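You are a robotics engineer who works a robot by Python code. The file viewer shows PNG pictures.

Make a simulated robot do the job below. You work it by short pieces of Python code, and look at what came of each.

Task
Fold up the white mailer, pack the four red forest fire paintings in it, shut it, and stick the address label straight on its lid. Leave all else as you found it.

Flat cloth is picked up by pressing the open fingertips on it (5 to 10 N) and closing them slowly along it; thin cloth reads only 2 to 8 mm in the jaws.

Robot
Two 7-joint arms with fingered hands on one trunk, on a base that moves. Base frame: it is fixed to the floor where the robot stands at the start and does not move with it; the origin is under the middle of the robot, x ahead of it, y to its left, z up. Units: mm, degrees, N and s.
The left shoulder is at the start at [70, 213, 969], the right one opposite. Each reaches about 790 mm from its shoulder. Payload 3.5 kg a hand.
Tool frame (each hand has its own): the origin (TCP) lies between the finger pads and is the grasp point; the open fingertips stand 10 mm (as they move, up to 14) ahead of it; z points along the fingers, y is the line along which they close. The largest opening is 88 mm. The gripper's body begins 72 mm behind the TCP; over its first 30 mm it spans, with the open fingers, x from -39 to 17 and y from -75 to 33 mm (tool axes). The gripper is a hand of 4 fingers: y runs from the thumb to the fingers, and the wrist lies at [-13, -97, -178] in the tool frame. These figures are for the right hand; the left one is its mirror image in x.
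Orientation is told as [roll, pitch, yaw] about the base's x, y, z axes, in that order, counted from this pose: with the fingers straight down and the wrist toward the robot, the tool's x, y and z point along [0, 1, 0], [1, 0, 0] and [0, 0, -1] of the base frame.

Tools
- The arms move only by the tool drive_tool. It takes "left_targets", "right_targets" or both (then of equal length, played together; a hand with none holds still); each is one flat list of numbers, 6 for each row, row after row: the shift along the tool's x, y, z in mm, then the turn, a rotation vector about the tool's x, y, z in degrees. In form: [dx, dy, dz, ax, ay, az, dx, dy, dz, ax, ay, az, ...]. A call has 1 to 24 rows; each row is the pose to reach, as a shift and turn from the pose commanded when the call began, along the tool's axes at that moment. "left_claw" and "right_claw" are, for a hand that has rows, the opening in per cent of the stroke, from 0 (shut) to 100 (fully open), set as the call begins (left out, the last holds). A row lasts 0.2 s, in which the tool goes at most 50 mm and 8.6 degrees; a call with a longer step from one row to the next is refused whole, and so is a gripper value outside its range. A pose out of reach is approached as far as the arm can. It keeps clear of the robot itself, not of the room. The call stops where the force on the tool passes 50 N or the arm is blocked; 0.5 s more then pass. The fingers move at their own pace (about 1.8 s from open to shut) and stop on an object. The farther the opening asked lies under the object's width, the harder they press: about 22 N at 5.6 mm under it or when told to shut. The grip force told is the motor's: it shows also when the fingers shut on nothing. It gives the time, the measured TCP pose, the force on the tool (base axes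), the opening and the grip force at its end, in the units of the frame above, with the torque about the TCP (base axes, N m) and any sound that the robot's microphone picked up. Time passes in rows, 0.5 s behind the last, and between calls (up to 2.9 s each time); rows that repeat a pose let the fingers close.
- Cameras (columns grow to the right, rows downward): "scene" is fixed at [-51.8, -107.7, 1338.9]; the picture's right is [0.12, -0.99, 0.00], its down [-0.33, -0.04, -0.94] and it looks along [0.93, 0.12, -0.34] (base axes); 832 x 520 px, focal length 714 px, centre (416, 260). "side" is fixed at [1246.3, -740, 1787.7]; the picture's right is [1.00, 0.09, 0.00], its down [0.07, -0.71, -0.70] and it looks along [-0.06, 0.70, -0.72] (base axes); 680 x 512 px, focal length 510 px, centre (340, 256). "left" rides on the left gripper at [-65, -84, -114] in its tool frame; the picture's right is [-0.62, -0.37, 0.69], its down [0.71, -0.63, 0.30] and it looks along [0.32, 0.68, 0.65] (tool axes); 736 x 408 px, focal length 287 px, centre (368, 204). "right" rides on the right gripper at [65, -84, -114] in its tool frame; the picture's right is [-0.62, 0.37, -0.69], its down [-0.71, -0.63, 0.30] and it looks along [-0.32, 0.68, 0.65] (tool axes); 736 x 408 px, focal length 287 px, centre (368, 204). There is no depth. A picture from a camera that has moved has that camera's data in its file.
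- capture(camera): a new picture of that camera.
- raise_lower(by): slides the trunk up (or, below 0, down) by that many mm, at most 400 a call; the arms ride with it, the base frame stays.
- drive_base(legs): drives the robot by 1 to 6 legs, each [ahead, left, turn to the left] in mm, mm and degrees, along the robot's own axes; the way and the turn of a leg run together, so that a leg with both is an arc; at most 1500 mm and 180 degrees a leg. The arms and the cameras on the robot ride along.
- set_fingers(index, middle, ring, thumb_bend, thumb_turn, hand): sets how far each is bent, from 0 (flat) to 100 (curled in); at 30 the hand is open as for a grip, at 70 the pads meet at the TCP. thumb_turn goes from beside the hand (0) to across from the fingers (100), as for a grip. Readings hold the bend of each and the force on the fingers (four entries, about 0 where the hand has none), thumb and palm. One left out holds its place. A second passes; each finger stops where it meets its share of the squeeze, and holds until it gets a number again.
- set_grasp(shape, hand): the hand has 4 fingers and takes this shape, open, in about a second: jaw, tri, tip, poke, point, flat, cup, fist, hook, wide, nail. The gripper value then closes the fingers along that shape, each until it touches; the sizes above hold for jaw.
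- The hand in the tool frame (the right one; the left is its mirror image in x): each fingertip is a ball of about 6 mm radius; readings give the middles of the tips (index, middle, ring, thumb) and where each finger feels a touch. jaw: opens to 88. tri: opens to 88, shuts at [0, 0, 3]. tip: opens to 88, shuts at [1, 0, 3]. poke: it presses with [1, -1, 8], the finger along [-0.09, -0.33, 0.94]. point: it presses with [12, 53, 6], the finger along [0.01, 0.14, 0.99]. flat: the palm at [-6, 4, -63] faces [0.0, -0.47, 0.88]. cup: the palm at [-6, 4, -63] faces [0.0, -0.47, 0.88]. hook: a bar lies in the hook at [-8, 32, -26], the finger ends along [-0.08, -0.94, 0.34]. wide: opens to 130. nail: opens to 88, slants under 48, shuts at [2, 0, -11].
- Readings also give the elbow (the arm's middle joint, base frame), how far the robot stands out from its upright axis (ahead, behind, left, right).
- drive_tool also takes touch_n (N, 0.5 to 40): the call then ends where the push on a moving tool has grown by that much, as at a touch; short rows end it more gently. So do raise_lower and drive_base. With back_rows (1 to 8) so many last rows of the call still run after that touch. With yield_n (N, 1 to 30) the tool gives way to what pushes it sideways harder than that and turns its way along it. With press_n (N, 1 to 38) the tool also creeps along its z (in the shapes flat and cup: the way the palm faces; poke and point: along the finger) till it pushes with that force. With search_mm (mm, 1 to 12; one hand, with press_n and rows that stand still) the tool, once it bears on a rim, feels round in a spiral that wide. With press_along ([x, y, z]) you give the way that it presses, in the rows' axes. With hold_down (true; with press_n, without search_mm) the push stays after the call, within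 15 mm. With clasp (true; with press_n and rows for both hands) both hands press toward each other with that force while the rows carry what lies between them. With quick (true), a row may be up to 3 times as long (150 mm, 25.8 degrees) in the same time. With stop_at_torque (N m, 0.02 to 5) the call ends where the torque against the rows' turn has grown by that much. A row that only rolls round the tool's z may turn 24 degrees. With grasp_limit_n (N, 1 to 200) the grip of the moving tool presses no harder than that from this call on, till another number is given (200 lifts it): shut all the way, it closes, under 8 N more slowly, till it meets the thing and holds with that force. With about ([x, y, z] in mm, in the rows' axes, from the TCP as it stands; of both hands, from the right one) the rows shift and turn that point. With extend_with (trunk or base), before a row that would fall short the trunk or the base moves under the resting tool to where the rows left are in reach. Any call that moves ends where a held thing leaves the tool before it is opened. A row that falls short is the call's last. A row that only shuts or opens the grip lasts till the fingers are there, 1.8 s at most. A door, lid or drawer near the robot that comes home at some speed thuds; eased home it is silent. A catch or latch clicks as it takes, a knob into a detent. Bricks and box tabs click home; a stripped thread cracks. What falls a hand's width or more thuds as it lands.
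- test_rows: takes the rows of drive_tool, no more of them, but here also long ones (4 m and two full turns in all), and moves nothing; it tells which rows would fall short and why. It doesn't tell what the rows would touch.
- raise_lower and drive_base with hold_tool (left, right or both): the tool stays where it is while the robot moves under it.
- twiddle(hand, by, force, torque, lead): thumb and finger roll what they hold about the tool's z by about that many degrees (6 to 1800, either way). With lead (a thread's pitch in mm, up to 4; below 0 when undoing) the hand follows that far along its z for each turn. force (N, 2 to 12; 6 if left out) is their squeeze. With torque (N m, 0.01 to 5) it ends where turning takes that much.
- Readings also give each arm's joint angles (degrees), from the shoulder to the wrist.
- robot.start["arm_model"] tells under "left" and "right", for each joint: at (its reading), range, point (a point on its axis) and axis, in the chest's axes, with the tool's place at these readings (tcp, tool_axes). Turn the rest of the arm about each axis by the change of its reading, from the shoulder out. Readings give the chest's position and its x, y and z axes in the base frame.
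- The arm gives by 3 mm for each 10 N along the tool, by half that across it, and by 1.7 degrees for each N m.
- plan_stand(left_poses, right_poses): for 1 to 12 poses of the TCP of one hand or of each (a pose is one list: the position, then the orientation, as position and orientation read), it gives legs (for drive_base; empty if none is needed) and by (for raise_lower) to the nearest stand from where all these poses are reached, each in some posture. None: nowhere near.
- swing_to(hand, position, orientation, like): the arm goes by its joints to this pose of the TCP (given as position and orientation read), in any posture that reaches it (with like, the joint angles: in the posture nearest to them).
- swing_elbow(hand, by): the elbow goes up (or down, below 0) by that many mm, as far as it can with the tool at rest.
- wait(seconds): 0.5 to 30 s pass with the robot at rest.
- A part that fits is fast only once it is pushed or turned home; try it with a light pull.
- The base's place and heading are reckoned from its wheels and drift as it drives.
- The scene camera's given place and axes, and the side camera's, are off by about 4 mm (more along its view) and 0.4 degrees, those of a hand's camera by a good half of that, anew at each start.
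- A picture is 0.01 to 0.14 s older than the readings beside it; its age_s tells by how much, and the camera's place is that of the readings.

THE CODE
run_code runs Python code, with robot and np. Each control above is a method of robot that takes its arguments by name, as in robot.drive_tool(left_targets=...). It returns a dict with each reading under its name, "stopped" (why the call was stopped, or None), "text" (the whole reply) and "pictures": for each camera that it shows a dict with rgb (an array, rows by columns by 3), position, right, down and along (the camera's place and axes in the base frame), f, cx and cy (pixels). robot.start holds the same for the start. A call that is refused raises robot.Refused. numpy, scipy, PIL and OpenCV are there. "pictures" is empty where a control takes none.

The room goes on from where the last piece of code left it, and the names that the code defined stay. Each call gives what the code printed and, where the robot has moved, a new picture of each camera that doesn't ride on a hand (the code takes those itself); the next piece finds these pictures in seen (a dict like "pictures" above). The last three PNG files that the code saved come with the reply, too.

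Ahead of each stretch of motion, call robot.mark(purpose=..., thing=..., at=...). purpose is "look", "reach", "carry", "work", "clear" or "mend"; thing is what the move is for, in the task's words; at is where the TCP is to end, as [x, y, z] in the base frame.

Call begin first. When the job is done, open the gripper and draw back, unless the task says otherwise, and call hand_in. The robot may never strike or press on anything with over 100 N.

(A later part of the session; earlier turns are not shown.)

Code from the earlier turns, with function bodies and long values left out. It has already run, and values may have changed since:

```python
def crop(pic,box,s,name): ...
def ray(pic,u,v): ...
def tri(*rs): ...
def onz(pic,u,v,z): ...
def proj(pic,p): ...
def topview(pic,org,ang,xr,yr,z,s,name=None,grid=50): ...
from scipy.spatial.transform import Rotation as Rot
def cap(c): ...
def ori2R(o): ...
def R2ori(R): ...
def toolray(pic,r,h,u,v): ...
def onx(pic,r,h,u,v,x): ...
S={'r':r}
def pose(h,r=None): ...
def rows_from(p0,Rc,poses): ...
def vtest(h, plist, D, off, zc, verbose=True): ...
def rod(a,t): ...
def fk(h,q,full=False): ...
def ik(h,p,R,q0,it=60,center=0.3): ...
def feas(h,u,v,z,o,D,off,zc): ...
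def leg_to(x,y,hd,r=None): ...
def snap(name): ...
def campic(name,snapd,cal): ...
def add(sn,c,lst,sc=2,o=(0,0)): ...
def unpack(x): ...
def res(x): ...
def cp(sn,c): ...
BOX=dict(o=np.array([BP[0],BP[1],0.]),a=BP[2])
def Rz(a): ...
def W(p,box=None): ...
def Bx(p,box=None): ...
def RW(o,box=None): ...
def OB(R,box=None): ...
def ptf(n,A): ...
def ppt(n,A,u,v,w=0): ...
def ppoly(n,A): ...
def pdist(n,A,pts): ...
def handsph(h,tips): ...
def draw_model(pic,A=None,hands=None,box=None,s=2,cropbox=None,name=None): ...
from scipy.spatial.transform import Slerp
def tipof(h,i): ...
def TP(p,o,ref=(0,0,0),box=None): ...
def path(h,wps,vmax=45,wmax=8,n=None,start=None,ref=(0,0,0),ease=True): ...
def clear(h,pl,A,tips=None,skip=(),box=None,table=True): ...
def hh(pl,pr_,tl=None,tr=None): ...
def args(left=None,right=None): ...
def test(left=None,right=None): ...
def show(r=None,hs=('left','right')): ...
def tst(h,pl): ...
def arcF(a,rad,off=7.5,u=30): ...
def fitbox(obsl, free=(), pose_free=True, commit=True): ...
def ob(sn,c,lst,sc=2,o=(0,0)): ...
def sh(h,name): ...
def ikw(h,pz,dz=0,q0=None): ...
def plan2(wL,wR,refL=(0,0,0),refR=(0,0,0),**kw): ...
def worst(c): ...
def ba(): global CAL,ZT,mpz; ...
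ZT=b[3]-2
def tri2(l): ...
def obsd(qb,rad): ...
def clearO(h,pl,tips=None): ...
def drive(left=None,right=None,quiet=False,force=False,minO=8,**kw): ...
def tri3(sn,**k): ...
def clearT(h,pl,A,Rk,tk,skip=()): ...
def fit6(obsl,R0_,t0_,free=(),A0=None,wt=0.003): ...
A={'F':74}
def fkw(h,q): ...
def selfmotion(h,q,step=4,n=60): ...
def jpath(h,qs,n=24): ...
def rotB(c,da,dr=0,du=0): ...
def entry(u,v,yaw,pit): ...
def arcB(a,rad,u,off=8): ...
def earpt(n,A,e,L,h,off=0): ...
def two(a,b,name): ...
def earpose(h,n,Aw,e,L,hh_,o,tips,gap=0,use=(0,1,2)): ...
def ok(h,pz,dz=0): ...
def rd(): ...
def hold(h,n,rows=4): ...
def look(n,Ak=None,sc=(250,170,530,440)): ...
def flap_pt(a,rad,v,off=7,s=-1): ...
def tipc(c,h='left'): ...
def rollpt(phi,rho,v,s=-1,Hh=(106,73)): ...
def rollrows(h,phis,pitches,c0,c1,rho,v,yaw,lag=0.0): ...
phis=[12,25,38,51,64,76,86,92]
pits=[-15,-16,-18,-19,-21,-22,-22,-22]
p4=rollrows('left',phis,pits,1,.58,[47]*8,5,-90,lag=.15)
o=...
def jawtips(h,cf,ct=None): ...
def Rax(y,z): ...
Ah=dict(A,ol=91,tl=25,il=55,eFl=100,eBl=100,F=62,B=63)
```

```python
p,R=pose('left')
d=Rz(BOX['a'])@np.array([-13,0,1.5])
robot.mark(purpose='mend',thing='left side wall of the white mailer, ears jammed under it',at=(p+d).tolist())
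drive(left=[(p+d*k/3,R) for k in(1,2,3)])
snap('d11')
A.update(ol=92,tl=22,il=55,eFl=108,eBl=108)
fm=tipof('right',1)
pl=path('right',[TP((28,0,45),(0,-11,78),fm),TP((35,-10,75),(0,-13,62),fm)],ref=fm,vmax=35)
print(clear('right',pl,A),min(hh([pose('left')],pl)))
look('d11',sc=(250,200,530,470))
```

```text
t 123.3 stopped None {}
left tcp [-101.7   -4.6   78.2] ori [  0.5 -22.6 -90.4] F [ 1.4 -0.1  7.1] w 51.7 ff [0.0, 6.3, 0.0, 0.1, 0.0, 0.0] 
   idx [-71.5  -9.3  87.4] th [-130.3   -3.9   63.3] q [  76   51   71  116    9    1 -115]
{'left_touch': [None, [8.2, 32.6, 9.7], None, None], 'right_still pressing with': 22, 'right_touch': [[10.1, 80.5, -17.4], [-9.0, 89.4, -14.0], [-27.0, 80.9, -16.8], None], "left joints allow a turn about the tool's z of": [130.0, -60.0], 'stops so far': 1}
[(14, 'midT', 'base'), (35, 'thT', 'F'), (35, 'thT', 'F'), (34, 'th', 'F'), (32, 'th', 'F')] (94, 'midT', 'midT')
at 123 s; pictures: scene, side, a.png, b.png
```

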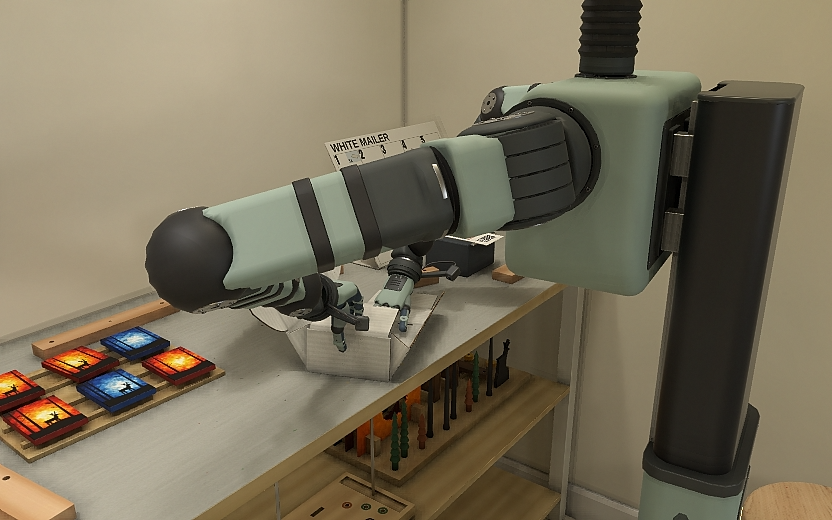

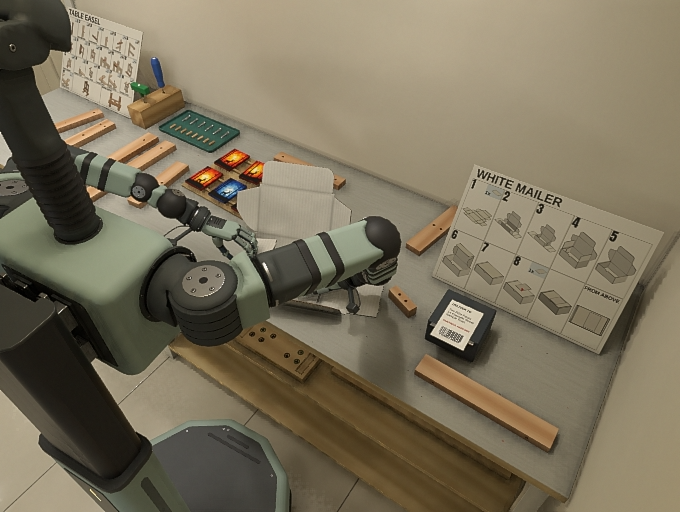

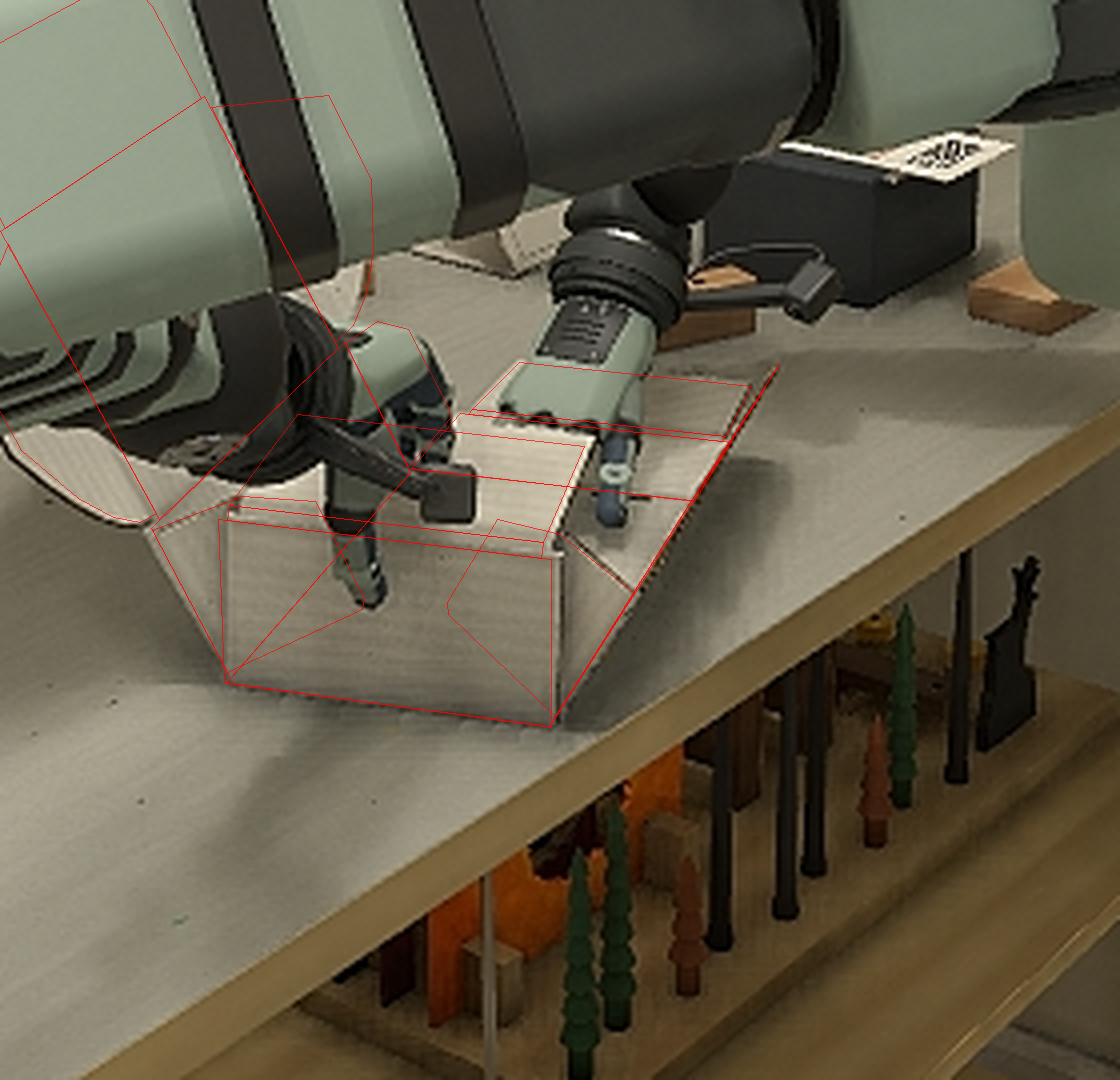

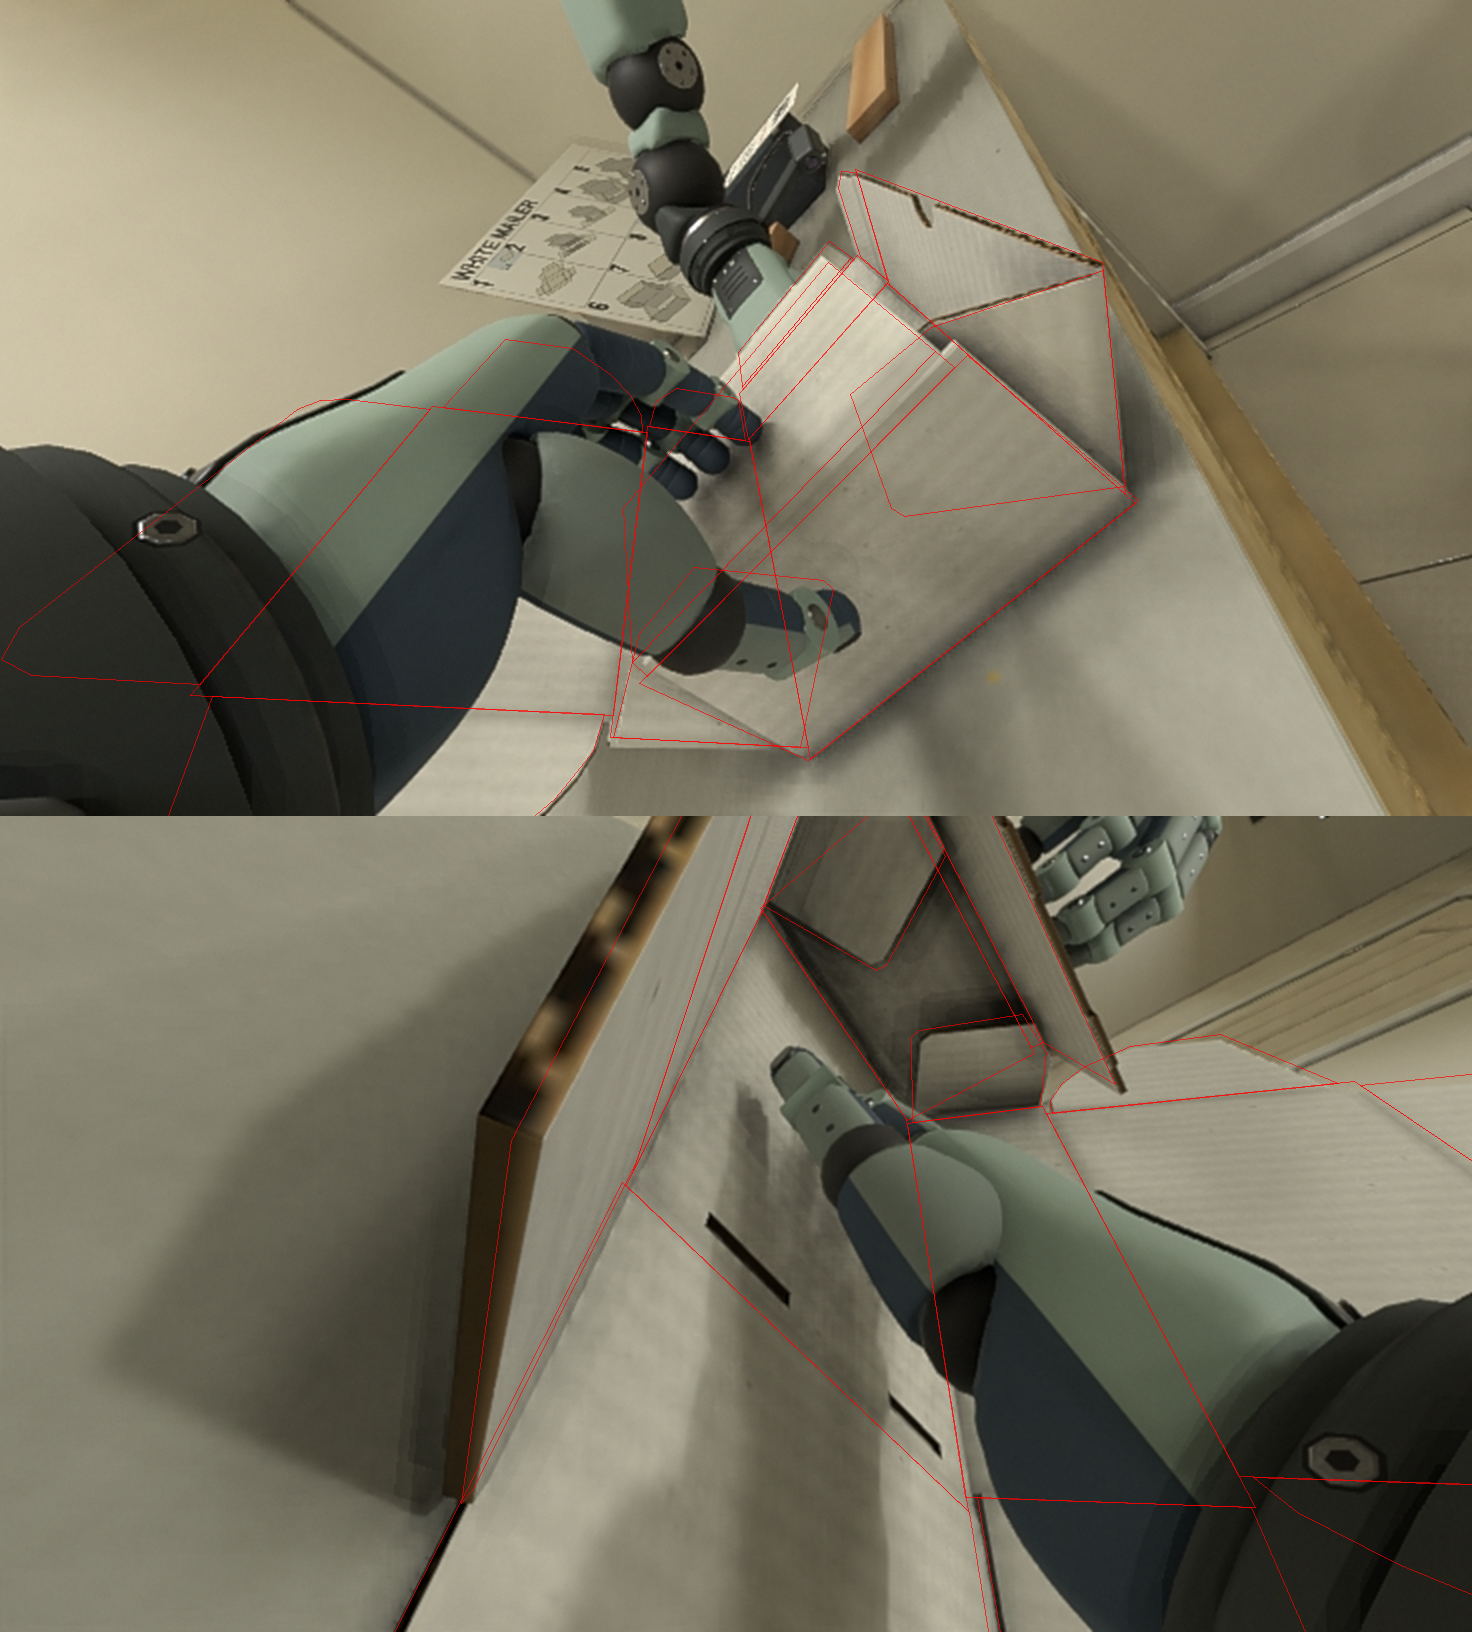

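```python
A.update(ol=96,tl=20,il=53,eFl=111,eBl=112,F=59,B=62)
robot.mark(purpose='reach',thing='inner panel and front wall of the white mailer',at=W([-55,-62,72]).tolist())
drive(right=pl)
S['r']=robot.raise_lower(by=76,hold_tool='left');show();print(S['r']['trunk travel left (down, up)'],S['r']['chest position'])
print(clear('right',[pose('right')],A,tips=sh('right','jaw')),hh([pose('left')],[pose('right')],tr=sh('right','jaw')))
```

```text
t 125.6 stopped None {}
right tcp [102.5 -57.7  25.8] ori [-0.  -9.3 61.9] F [ 0.5 -0.   0. ] w 0.0 ff [0.0, 0.0, 0.1, 0.0, 0.1, 0.1] 
   idx [ 32.5 -30.4  55. ] th [ 51.  -68.4  72.2] q [ 109   46   16  108  -14  -16 -111]
{'left_touch': [None, [7.8, 30.9, 9.7], None, None], "right joints allow a turn about the tool's z of": [80.0, -120.0], 'stops so far': 1}
t 127.5 stopped None {}
left tcp [-101.7   -4.6   75.9] ori [  0.3 -22.5 -90.3] F [ 1.  -0.7  5.4] w 50.9 ff [0.1, 5.4, 0.0, 0.0, 0.0, 0.1] 
   idx [-71.5  -9.3  85. ] th [-130.4   -4.    61.1] q [  65   46   70  105    2   -2 -123]
right tcp [104.  -58.6 103.4] ori [-0.  -9.3 61.9] F [ 0.7  0.4 -0.8] w 0.0 ff [0.1, 0.0, 0.0, 0.0, 0.0, 0.1] 
   idx [ 34.  -31.3 132.6] th [ 52.5 -69.3 149.8] q [ 108   47   17  108  -13  -16 -112]
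{'left_touch': [None, [8.1, 30.4, 9.5], None, None], 'stops so far': 1}
[-835.0, 5.0] [780.1, -268.4, 1270.1]
[(34, 'thT', 'eFr')] [(122, 'idx', 'idxT')]
at 127 s; pictures: scene, side
```

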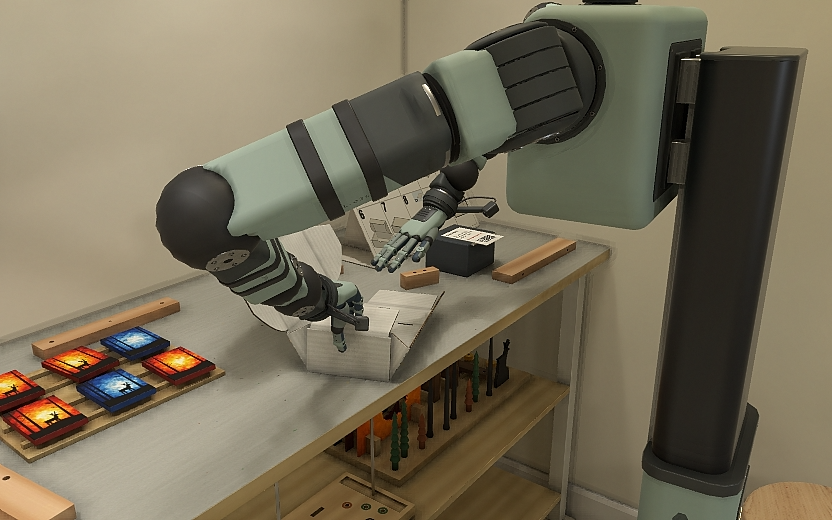

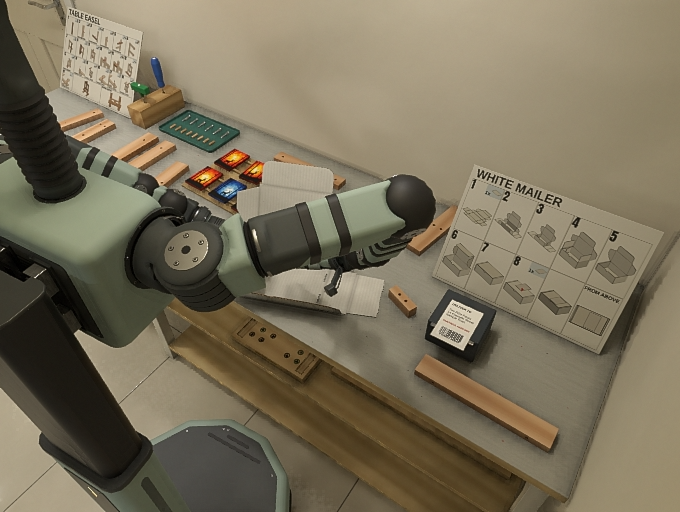

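```python
S['r']=robot.set_fingers(index=42,middle=42,ring=42,thumb_bend=30,thumb_turn=100,hand='right');print(S['r']['right_fingertips'],S['r']['right_bend'])
tR=jawtips('right',.7,1.0);rm=np.array(tR[1])
oH=(0,-30,22)
wps=[TP((-10,-50,120),(0,-24,38),rm),TP((-55,-46,102),oH,rm),TP((-59,-38,94),oH,rm)]
pl=path('right',wps,ref=rm,vmax=35)
print(len(pl),tst('right',pl),clear('right',pl,A,tips=tR),hh([pose('left')],pl,tr=tR))
print([Bx(pl[-1][0]+pl[-1][1]@t).round() for t in tR])
```

```text
[[5.5, 45.0, 2.1], [-8.8, 51.3, 5.9], [-23.5, 55.7, -0.5], [70.1, -0.1, -29.2]] [36.0, 28.0, 26.0, 32.0, 24.0]
8 every row is in reach [(32, 'thT', 'eFr'), (27, 'thT', 'F'), (24, 'thT', 'F'), (22, 'thT', 'F'), (21, 'thT', 'F'), (17, 'thT', 'F'), (11, 'thT', 'F'), (3, 'midT', 'il')] [(122, 'idx', 'idxT'), (102, 'idx', 'idxT'), (85, 'idx', 'idxT'), (70, 'idx', 'idxT'), (57, 'idx', 'idxT'), (43, 'idx', 'idxT'), (30, 'idx', 'midT'), (19, 'idx', 'midT')]
[array([-71., -43.,  94.]), array([-59., -38.,  94.]), array([-45., -35.,  97.]), array([ -38., -112.,   51.])]
at 129 s; pictures: scene, side
```

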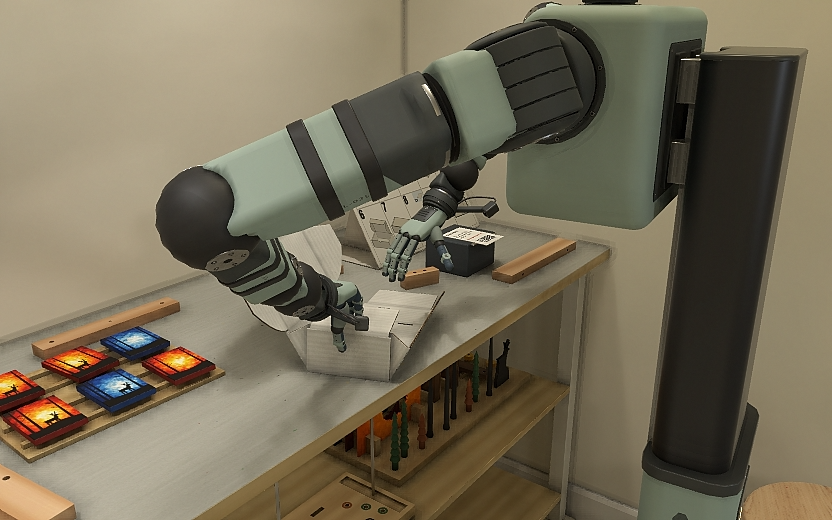

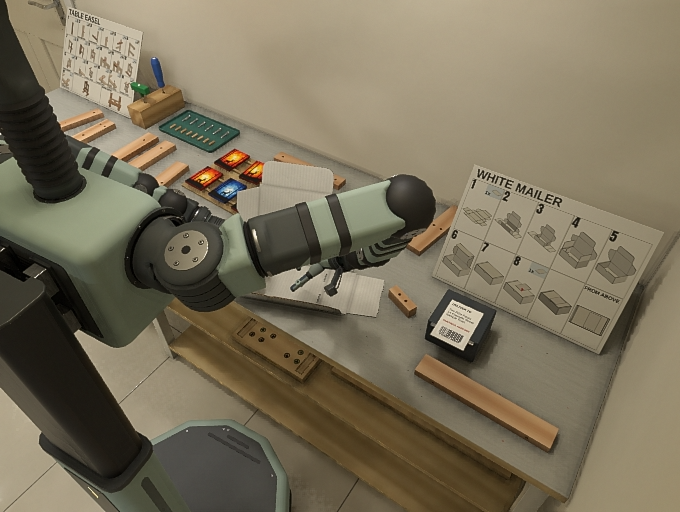

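```python
pl1=path('right',[TP((-15,-52,128),(0,-25,36),rm)],ref=rm,vmax=22)
drive(right=pl1);print(S['r']['right_fingertips'],S['r']['right_bend'])
look('d12',sc=(250,200,530,470))
```

```text
t 130.7 stopped None {}
right tcp [ -2.  -85.1 113.1] ori [ -0.5 -25.1  36.1] F [ 1.5 -0.  -0.6] w 73.8 ff [0.0, 0.0, 0.1, 0.0, 0.0, 0.1] 
   idx [-26.9 -59.2 124.9] th [  14.1 -129.6   90.9] q [  82   51   27  129  -43   21 -126]
{'left_touch': [None, [8.8, 31.1, 9.5], None, None], "right joints allow a turn about the tool's z of": [50.0, -130.0], 'stops so far': 1}
[[4.9, 37.2, 4.3], [-9.2, 36.6, 4.0], [-23.4, 36.5, -0.6], [13.2, -50.6, 0.7]] [41.0, 42.0, 42.0, 34.0, 88.0]
at 131 s; pictures: scene, side, a.png, b.png
```

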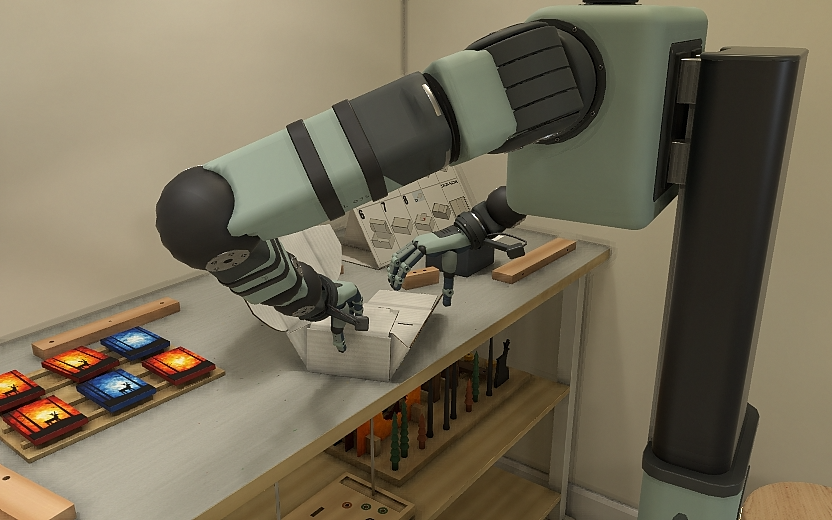

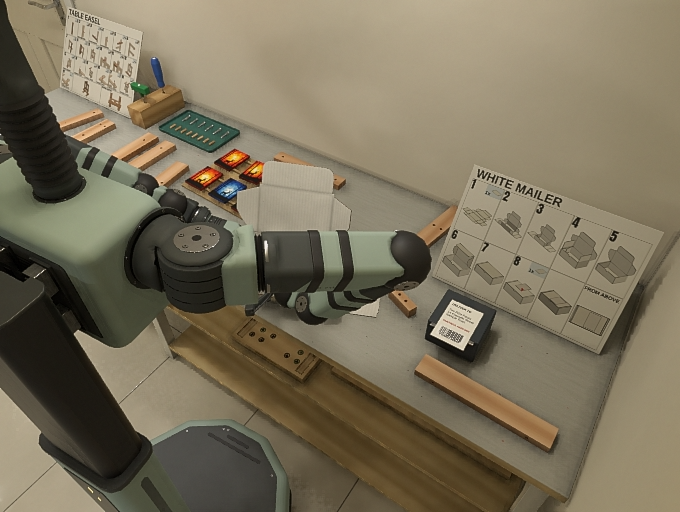

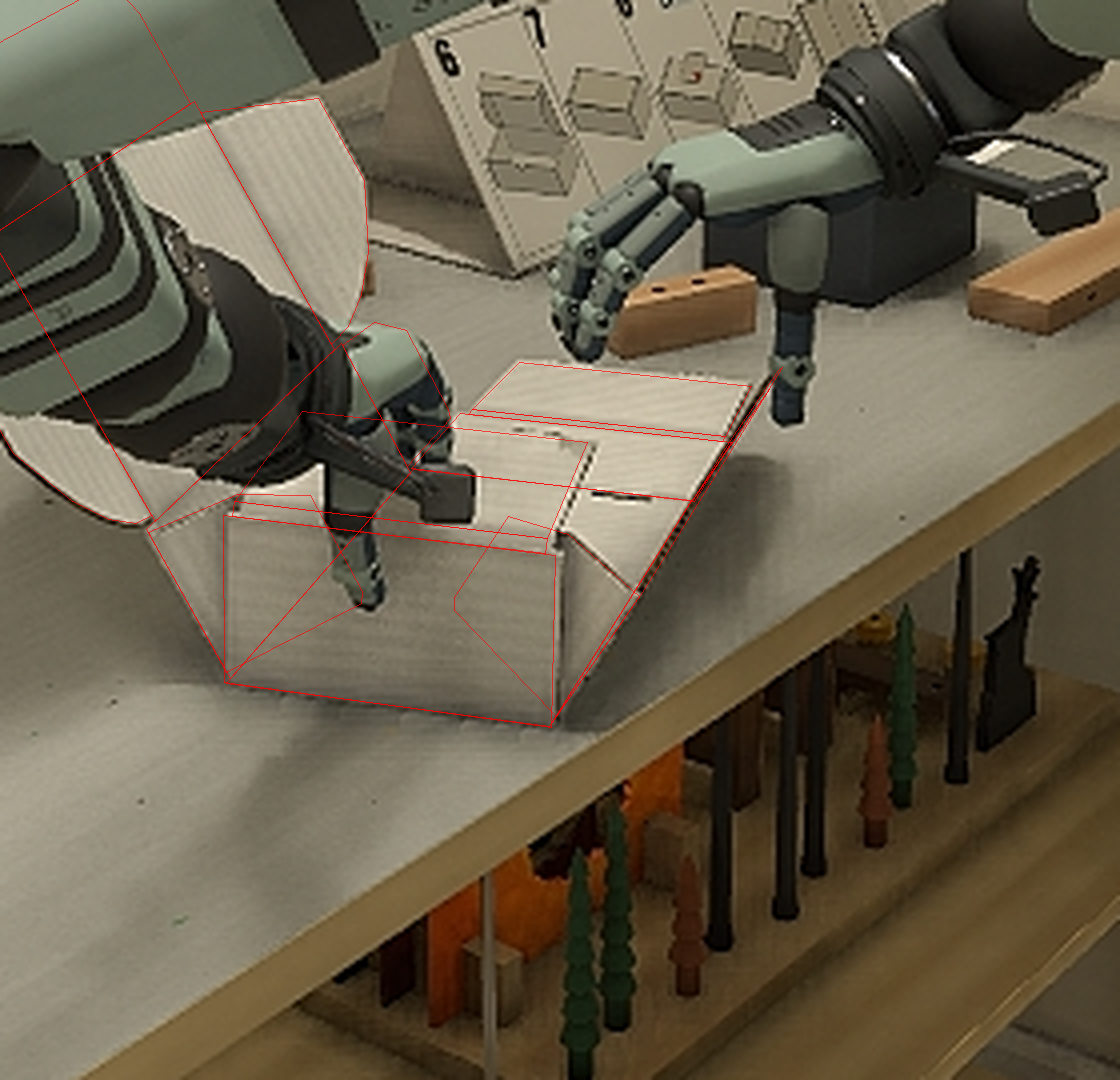

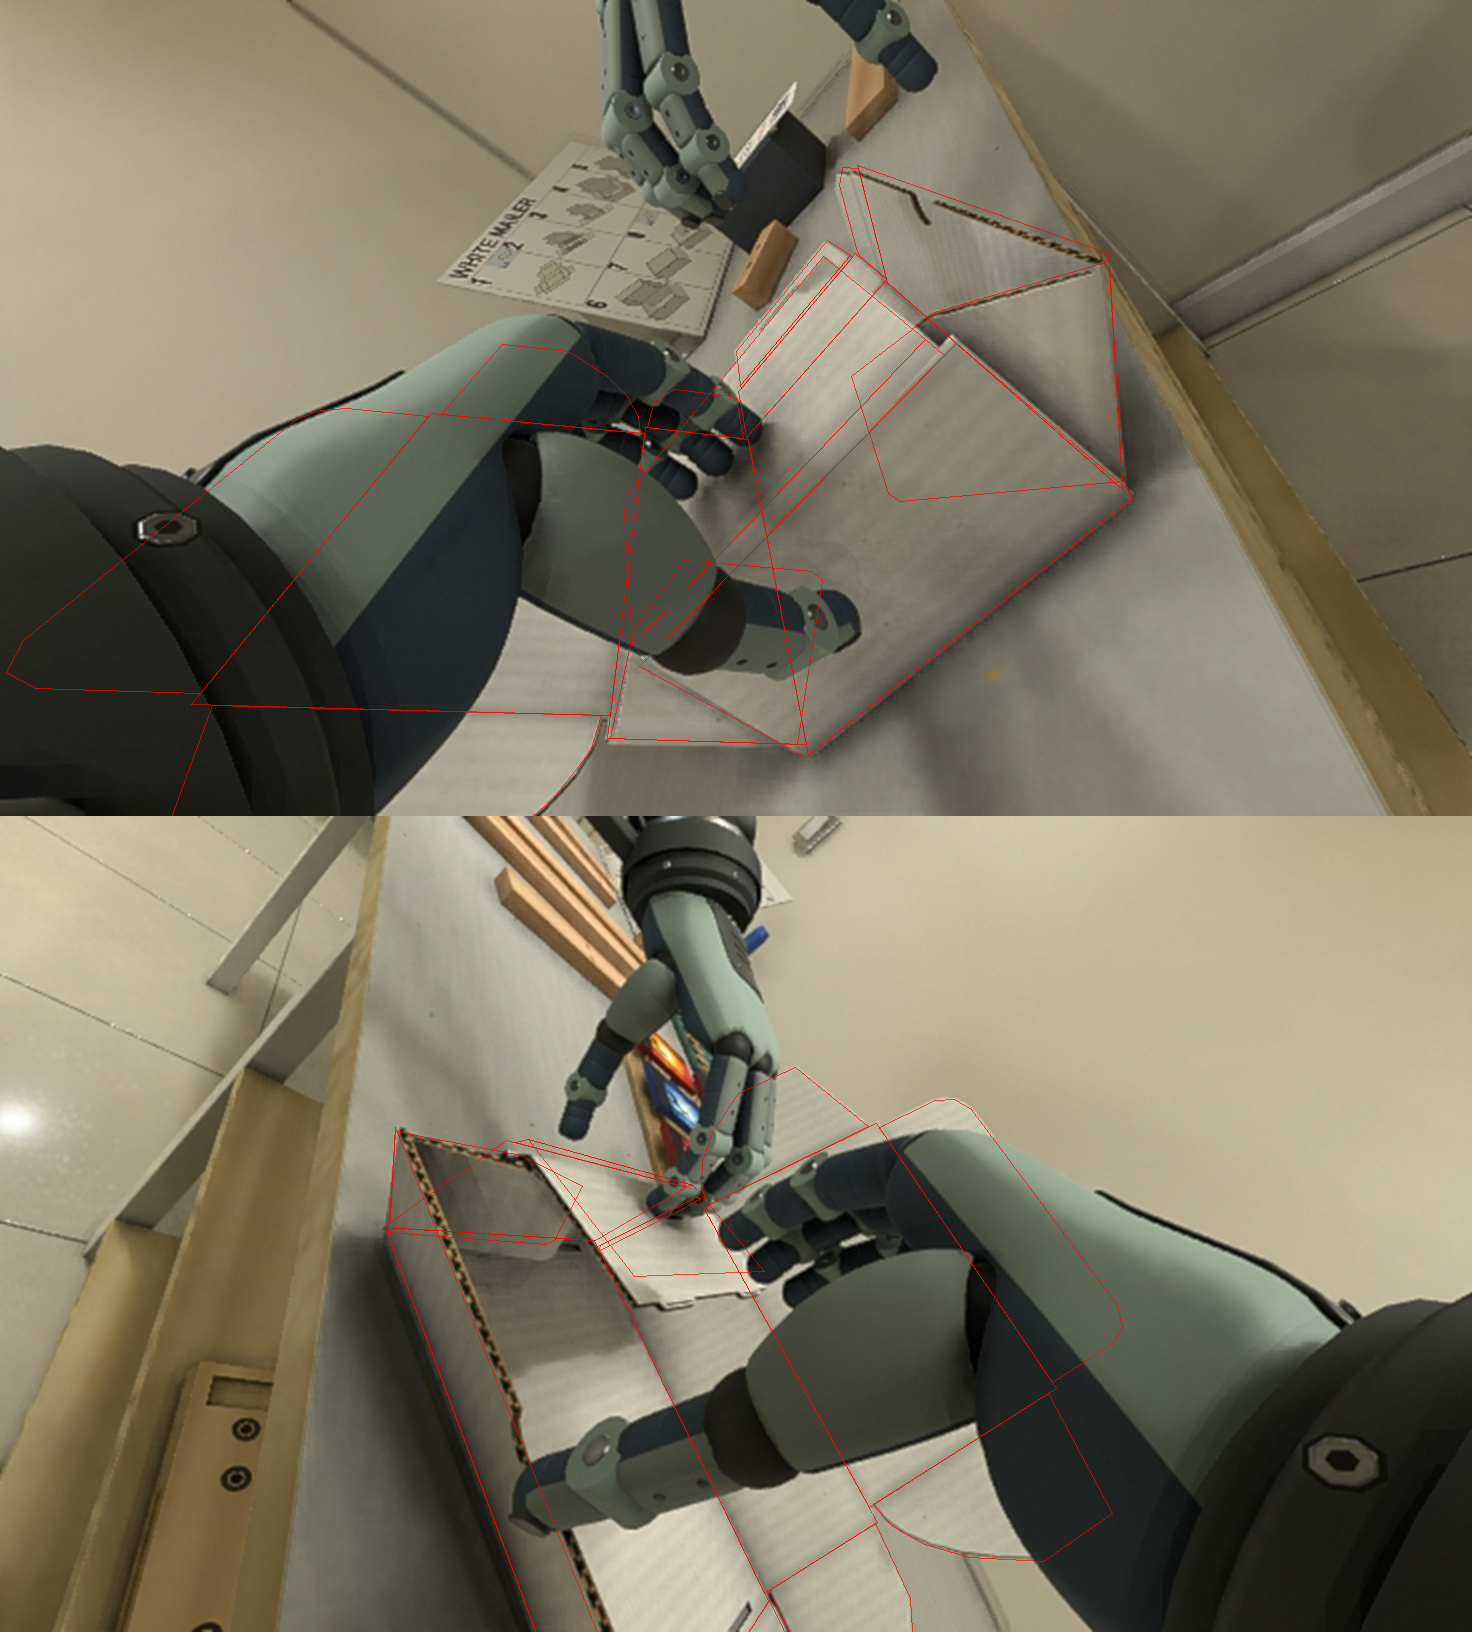

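```python
o=ob('d12','left',[('ol',-179,-68,950,337),('il',-250.5,-61,826,262),('F',-105,-137,1106,262),('eFr',143,-132,845,173),('ol',-109,-68,1127,493),('ol',-109,68,808,753),('B',-105,136,608,742)],2)
o+=ob('d12','right',[('il',-250.5,-61,636,490),('F',-105,-137,403,316),('eFl',-165,-70,548,443),('ol',-109,-68,390,416),('lid',97,136,875,688)],2)
o+=ob('d12','scene',[('ol',-179,-68,562,552),('ol',-179,68,228,515),('il',-250.5,-61,594,445),('F',-105,-137,636,592)],4,(250,200))
fitbox(o,free=('ol','tl','il','eFl','F','B'))
print(ppoly('tl',A).round(1).tolist(),ppoly('il',A).round(1).tolist())
print('notch',[Bx(onz(cp('d12','right'),x/2,y/2,ZT+60)).round() for x,y in((513,595),(525,645))])
```

```text
box in BOX0 [-58.4  10.1   0. ] 17.64 {'ol': np.float64(99.3), 'tl': np.float64(69.2), 'il': np.float64(-0.1), 'eFl': np.float64(116.5), 'F': np.float64(58.4), 'B': np.float64(59.8)} res [-1.8  0.4  0.4 -0.1 -2.4 -3.6 -2.7 -1.2  0.8  0.2 -1.7  0.8 -0.8 -0.2  0.2 -0.2 -1.4 -0.5 -0.2 -0.  -1.8  0.2 -2.9  1.1 -0.9 -0.5 -0.3 -1.  -0.7
  0.2  1.2 -0.3]
[[-97.7, -64.0, 70.1], [-91.8, -64.0, 71.3], [-91.8, 64.0, 71.3], [-97.7, 64.0, 70.1]] [[-91.8, -64.0, 71.3], [-27.7, -61.0, 84.6], [-27.7, 61.0, 84.6], [-91.8, 64.0, 71.3]]
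notch [array([ -12., -102.,   60.]), array([   2., -104.,   60.])]
at 131 s; pictures: none, as the robot has not moved
```

```python
A.update(ol=98,tl=30,il=43)
rm=tipof('right',1)
pl=path('right',[TP((-50,-46,103),oH,rm),TP((-57,-38,91),oH,rm)],ref=rm,vmax=22)
print(clear('right',pl,A,tips=tR),min(hh([pose('left')],pl)))
drive(right=pl)
hold('right',5,rows=3);show(hs=('left',));print(S['r']['right_fingertips'])
```

```text
[(25, 'thT', 'F'), (20, 'thT', 'F'), (13, 'thT', 'F'), (7, 'thT', 'F'), (3, 'th', 'F')] (20, 'idx', 'midT')
t 132.2 stopped None {}
right tcp [-53.  -72.7  77.7] ori [  0.2 -29.7  21.8] F [ 0.4 -0.2 -0.8] w 72.6 ff [0.0, 0.1, 0.0, 0.1, 0.1, 0.0] 
   idx [-70.4 -42.6  92.4] th [ -37.4 -112.6   51.4] q [  56   37   40  121  -69   34 -142]
{'left_touch': [None, [8.0, 30.8, 9.5], None, None], "right joints allow a turn about the tool's z of": [80.0, -150.0], 'stops so far': 1}
t 133.3 stopped None {}
right tcp [-52.9 -71.4  72.4] ori [ -0.  -29.8  22. ] F [ 0.7 -0.2  2.1] w 72.6 ff [0.1, 1.2, 0.1, 0.0, 0.0, 0.0] 
   idx [-70.3 -41.3  87.1] th [ -37.1 -111.2   46. ] q [  55   36   40  119  -69   34 -141]
{'left_mean force': [0.72, -0.52, 5.48], 'left_touch': [None, [7.5, 30.9, 10.2], None, None], 'right_mean force': [0.13, 0.26, 0.29], 'right_still pressing with': 5, 'right_touch': [None, [-12.9, 37.5, 10.3], None, None], "right joints allow a turn about the tool's z of": [80.0, -150.0], 'stops so far': 1}
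t 133.3 stopped None {}
left tcp [-103.1   -5.1   75.7] ori [  0.3 -22.5 -90.5] F [ 0.7 -0.3  5.7] w 50.9 ff [0.0, 5.2, 0.0, 0.0, 0.0, 0.0] 
   idx [-72.8  -9.9  84.8] th [-131.7   -4.4   60.9] q [  65   46   70  105    2   -2 -123]
{'left_mean force': [0.72, -0.52, 5.48], 'left_touch': [None, [7.5, 30.9, 10.2], None, None], 'right_mean force': [0.13, 0.26, 0.29], 'right_still pressing with': 5, 'right_touch': [None, [-12.9, 37.5, 10.3], None, None], "right joints allow a turn about the tool's z of": [80.0, -150.0], 'stops so far': 1}
[[4.9, 37.2, 4.3], [-9.4, 37.7, 2.1], [-23.4, 36.5, -0.6], [0.3, -50.2, 1.6]]
at 133 s; pictures: scene, side
```

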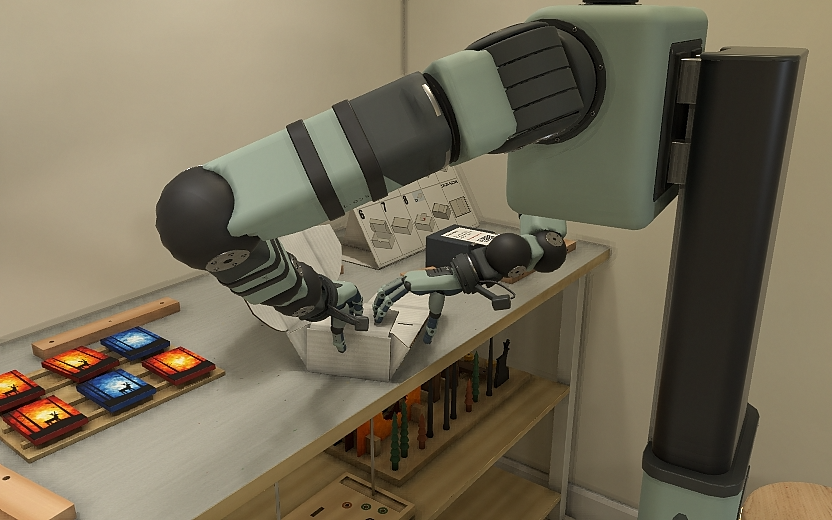

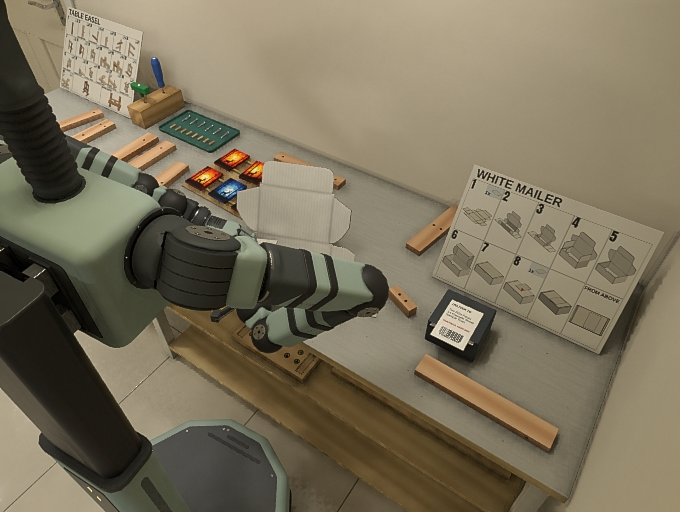

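```python
def RL(tilt,az,roll=0):
    t_,a_=np.radians([tilt,az]);R=Rax([np.sin(a_),np.cos(a_),0],[np.cos(a_)*np.cos(t_),-np.sin(a_)*np.cos(t_),-np.sin(t_)])
    return R@Rot.from_euler('z',roll,degrees=True).as_matrix()
tl=jawtips('left',1);li=np.array(tl[0]);Rp=RL(14,15)
p0,R0=pose('left');sl=Slerp([0,1],Rot.from_matrix([R0,Rp]))
print(np.degrees(Rot.from_matrix(R0.T@Rp).magnitude()))
wps=[(p0+Rz(BOX['a'])@[-10,0,17],R0),TP((-118,20,118),sl(.35).as_matrix(),li),TP((-155,70,75),sl(.85).as_matrix(),li),TP((-140,104,48),Rp,li),TP(arcB(60,57,-91,13),Rp,li)]
pl=path('left',wps,vmax=40)
print(len(pl),tst('left',pl));print(clear('left',pl,A,tips=tl));print(min(hh(pl,[pose('right')],tl=tl)),min(clearO('left',pl,tl)))
print([Bx(pl[-1][0]+pl[-1][1]@t).round() for t in tl])
angs=(60,70,80,88)
push=[TP(arcB(a,57,-91,7),Rp,li) for a in angs]
print(clear('left',push,[dict(A,B=a,ol=92,eBl=92) for a in angs],tips=tl,skip=('idxT',)),[Bx(push[-1][0]+Rp@t).round() for t in tl])
```

```text
93.74651020213523
18 every row is in reach
[(23, 'idxT', 'il'), (24, 'idxT', 'il'), (24, 'midT', 'il'), (23, 'midT', 'il'), (26, 'midT', 'il'), (30, 'midT', 'il'), (33, 'ringT', 'il'), (37, 'midT', 'tl'), (40, 'midT', 'il'), (41, 'midT', 'ol'), (42, 'midT', 'tl'), (43, 'midT', 'ol'), (44, 'ringT', 'wl'), (42, 'midT', 'wl'), (33, 'idxT', 'wl'), (19, 'ringT', 'table'), (9, 'idxT', 'B'), (2, 'idx', 'B')]
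(19, 'idxT', 'idxT') (68, 'ring', 'rack')
[array([-91., 107.,  44.]), array([-94., 108.,  31.]), array([-100.,  109.,   18.]), array([-118.,   10.,   39.])]
[(-3, 'idx', 'B'), (-3, 'idx', 'B'), (-2, 'idx', 'B'), (-2, 'idx', 'B')] [array([-91.,  76.,  58.]), array([-94.,  77.,  45.]), array([-100.,   78.,   32.]), array([-118.,  -21.,   53.])]
at 133 s; pictures: scene, side
```

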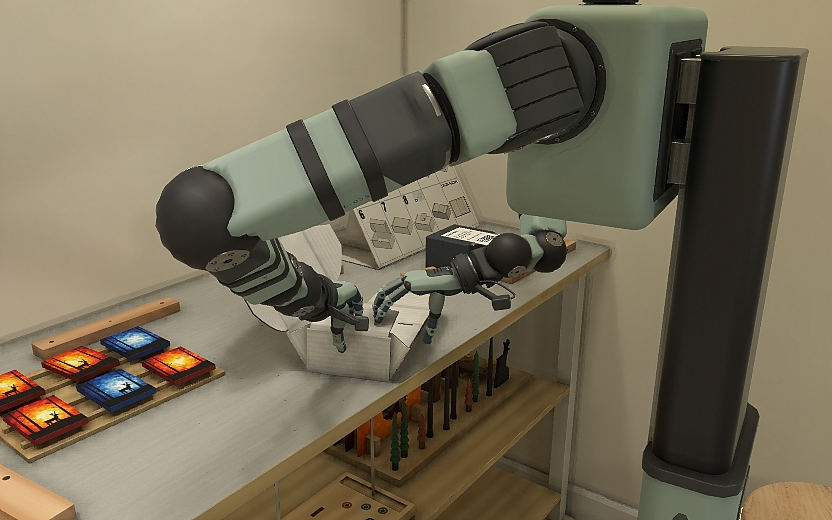

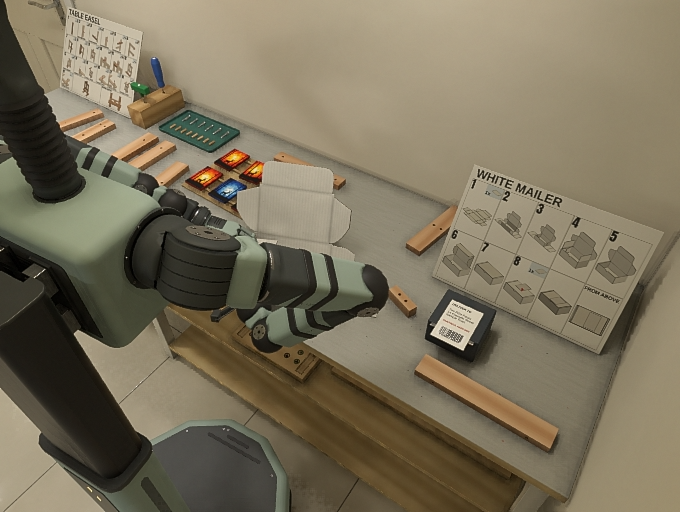

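```python
robot.mark(purpose='reach',thing='back left corner of the white mailer',at=wps[-1][0].tolist())
pl=path('left',wps[:3],vmax=40)
drive(left=pl,left_claw=100);show(hs=('right',))
li=tipof('left',0)
pl=path('left',[TP((-140,105,49),Rp,li),TP(arcB(60,58,-92,16),Rp,li)],ref=li,vmax=28)
print(clear('left',pl,A))
snap('d13a')
drive(left=pl);show(hs=('right',))
look('d13',sc=(250,200,530,470))
```

```text
t 137.6 stopped None {}
left tcp [-182.8   11.7   93.1] ori [-47.1   0.5 -13.8] F [-0.6  0.2 -0.6] w 82.0 ff [0.1, 0.0, 0.0, 0.0, 0.0, 0.0] 
   idx [-173.6   54.8  113.2] th [-185.7  -33.9   73.9] q [ 51  63  74 118 -15  20 -62]
{'right_still pressing with': 5, 'right_touch': [None, [-15.4, 35.6, 10.3], None, None], "left joints allow a turn about the tool's z of": [200.0, -260.0], 'stops so far': 1}
t 137.6 stopped None {}
right tcp [-54.1 -71.7  70.1] ori [  0.2 -30.1  21.9] F [ 1.6 -1.7  6.9] w 71.7 ff [0.1, 6.9, 0.0, 0.0, 0.0, 0.0] 
   idx [-61.5 -48.8  97.1] th [ -51.9 -101.5   29.7] q [  55   36   40  118  -69   33 -141]
{'right_still pressing with': 5, 'right_touch': [None, [-15.4, 35.6, 10.3], None, None], "left joints allow a turn about the tool's z of": [200.0, -260.0], 'stops so far': 1}
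[(56, 'midT', 'wl'), (44, 'idxT', 'wl'), (34, 'idxT', 'wl'), (29, 'idxT', 'wl'), (20, 'ringT', 'table'), (14, 'ringT', 'table'), (8, 'idxT', 'B'), (6, 'idx', 'eBl')]
t 139.9 stopped None {}
left tcp [-117.1   37.7   32.4] ori [-76.5  19.7 -22.5] F [-15.9   0.2  36.9] w 82.8 ff [1.8, 0.0, 37.9, 0.1, 0.1, 0.0] 
   idx [-111.5   86.8   34.4] th [-119.2  -14.4   35.3] q [ 44  41  79  78 -13 -19 -29]
{'left_touch': [[-6.7, 49.3, 5.2], None, [17.5, 44.7, 2.3], None], 'right_still pressing with': 5, 'right_touch': [None, [-13.2, 38.5, 9.6], None, None], "left joints allow a turn about the tool's z of": [50.0, -110.0], 'stops so far': 1}
t 139.9 stopped None {}
right tcp [-57.3 -73.8  70. ] ori [ -0.1 -30.1  22. ] F [-0.7 -1.5  5.8] w 71.3 ff [0.1, 4.8, 0.0, 0.0, 0.0, 0.0] 
   idx [-65.  -50.3  96.7] th [ -55.  -103.6   29.5] q [  55   36   40  118  -69   33 -140]
{'left_touch': [[-6.7, 49.3, 5.2], None, [17.5, 44.7, 2.3], None], 'right_still pressing with': 5, 'right_touch': [None, [-13.2, 38.5, 9.6], None, None], "left joints allow a turn about the tool's z of": [50.0, -110.0], 'stops so far': 1}
at 140 s; pictures: scene, side, a.png, b.png
```

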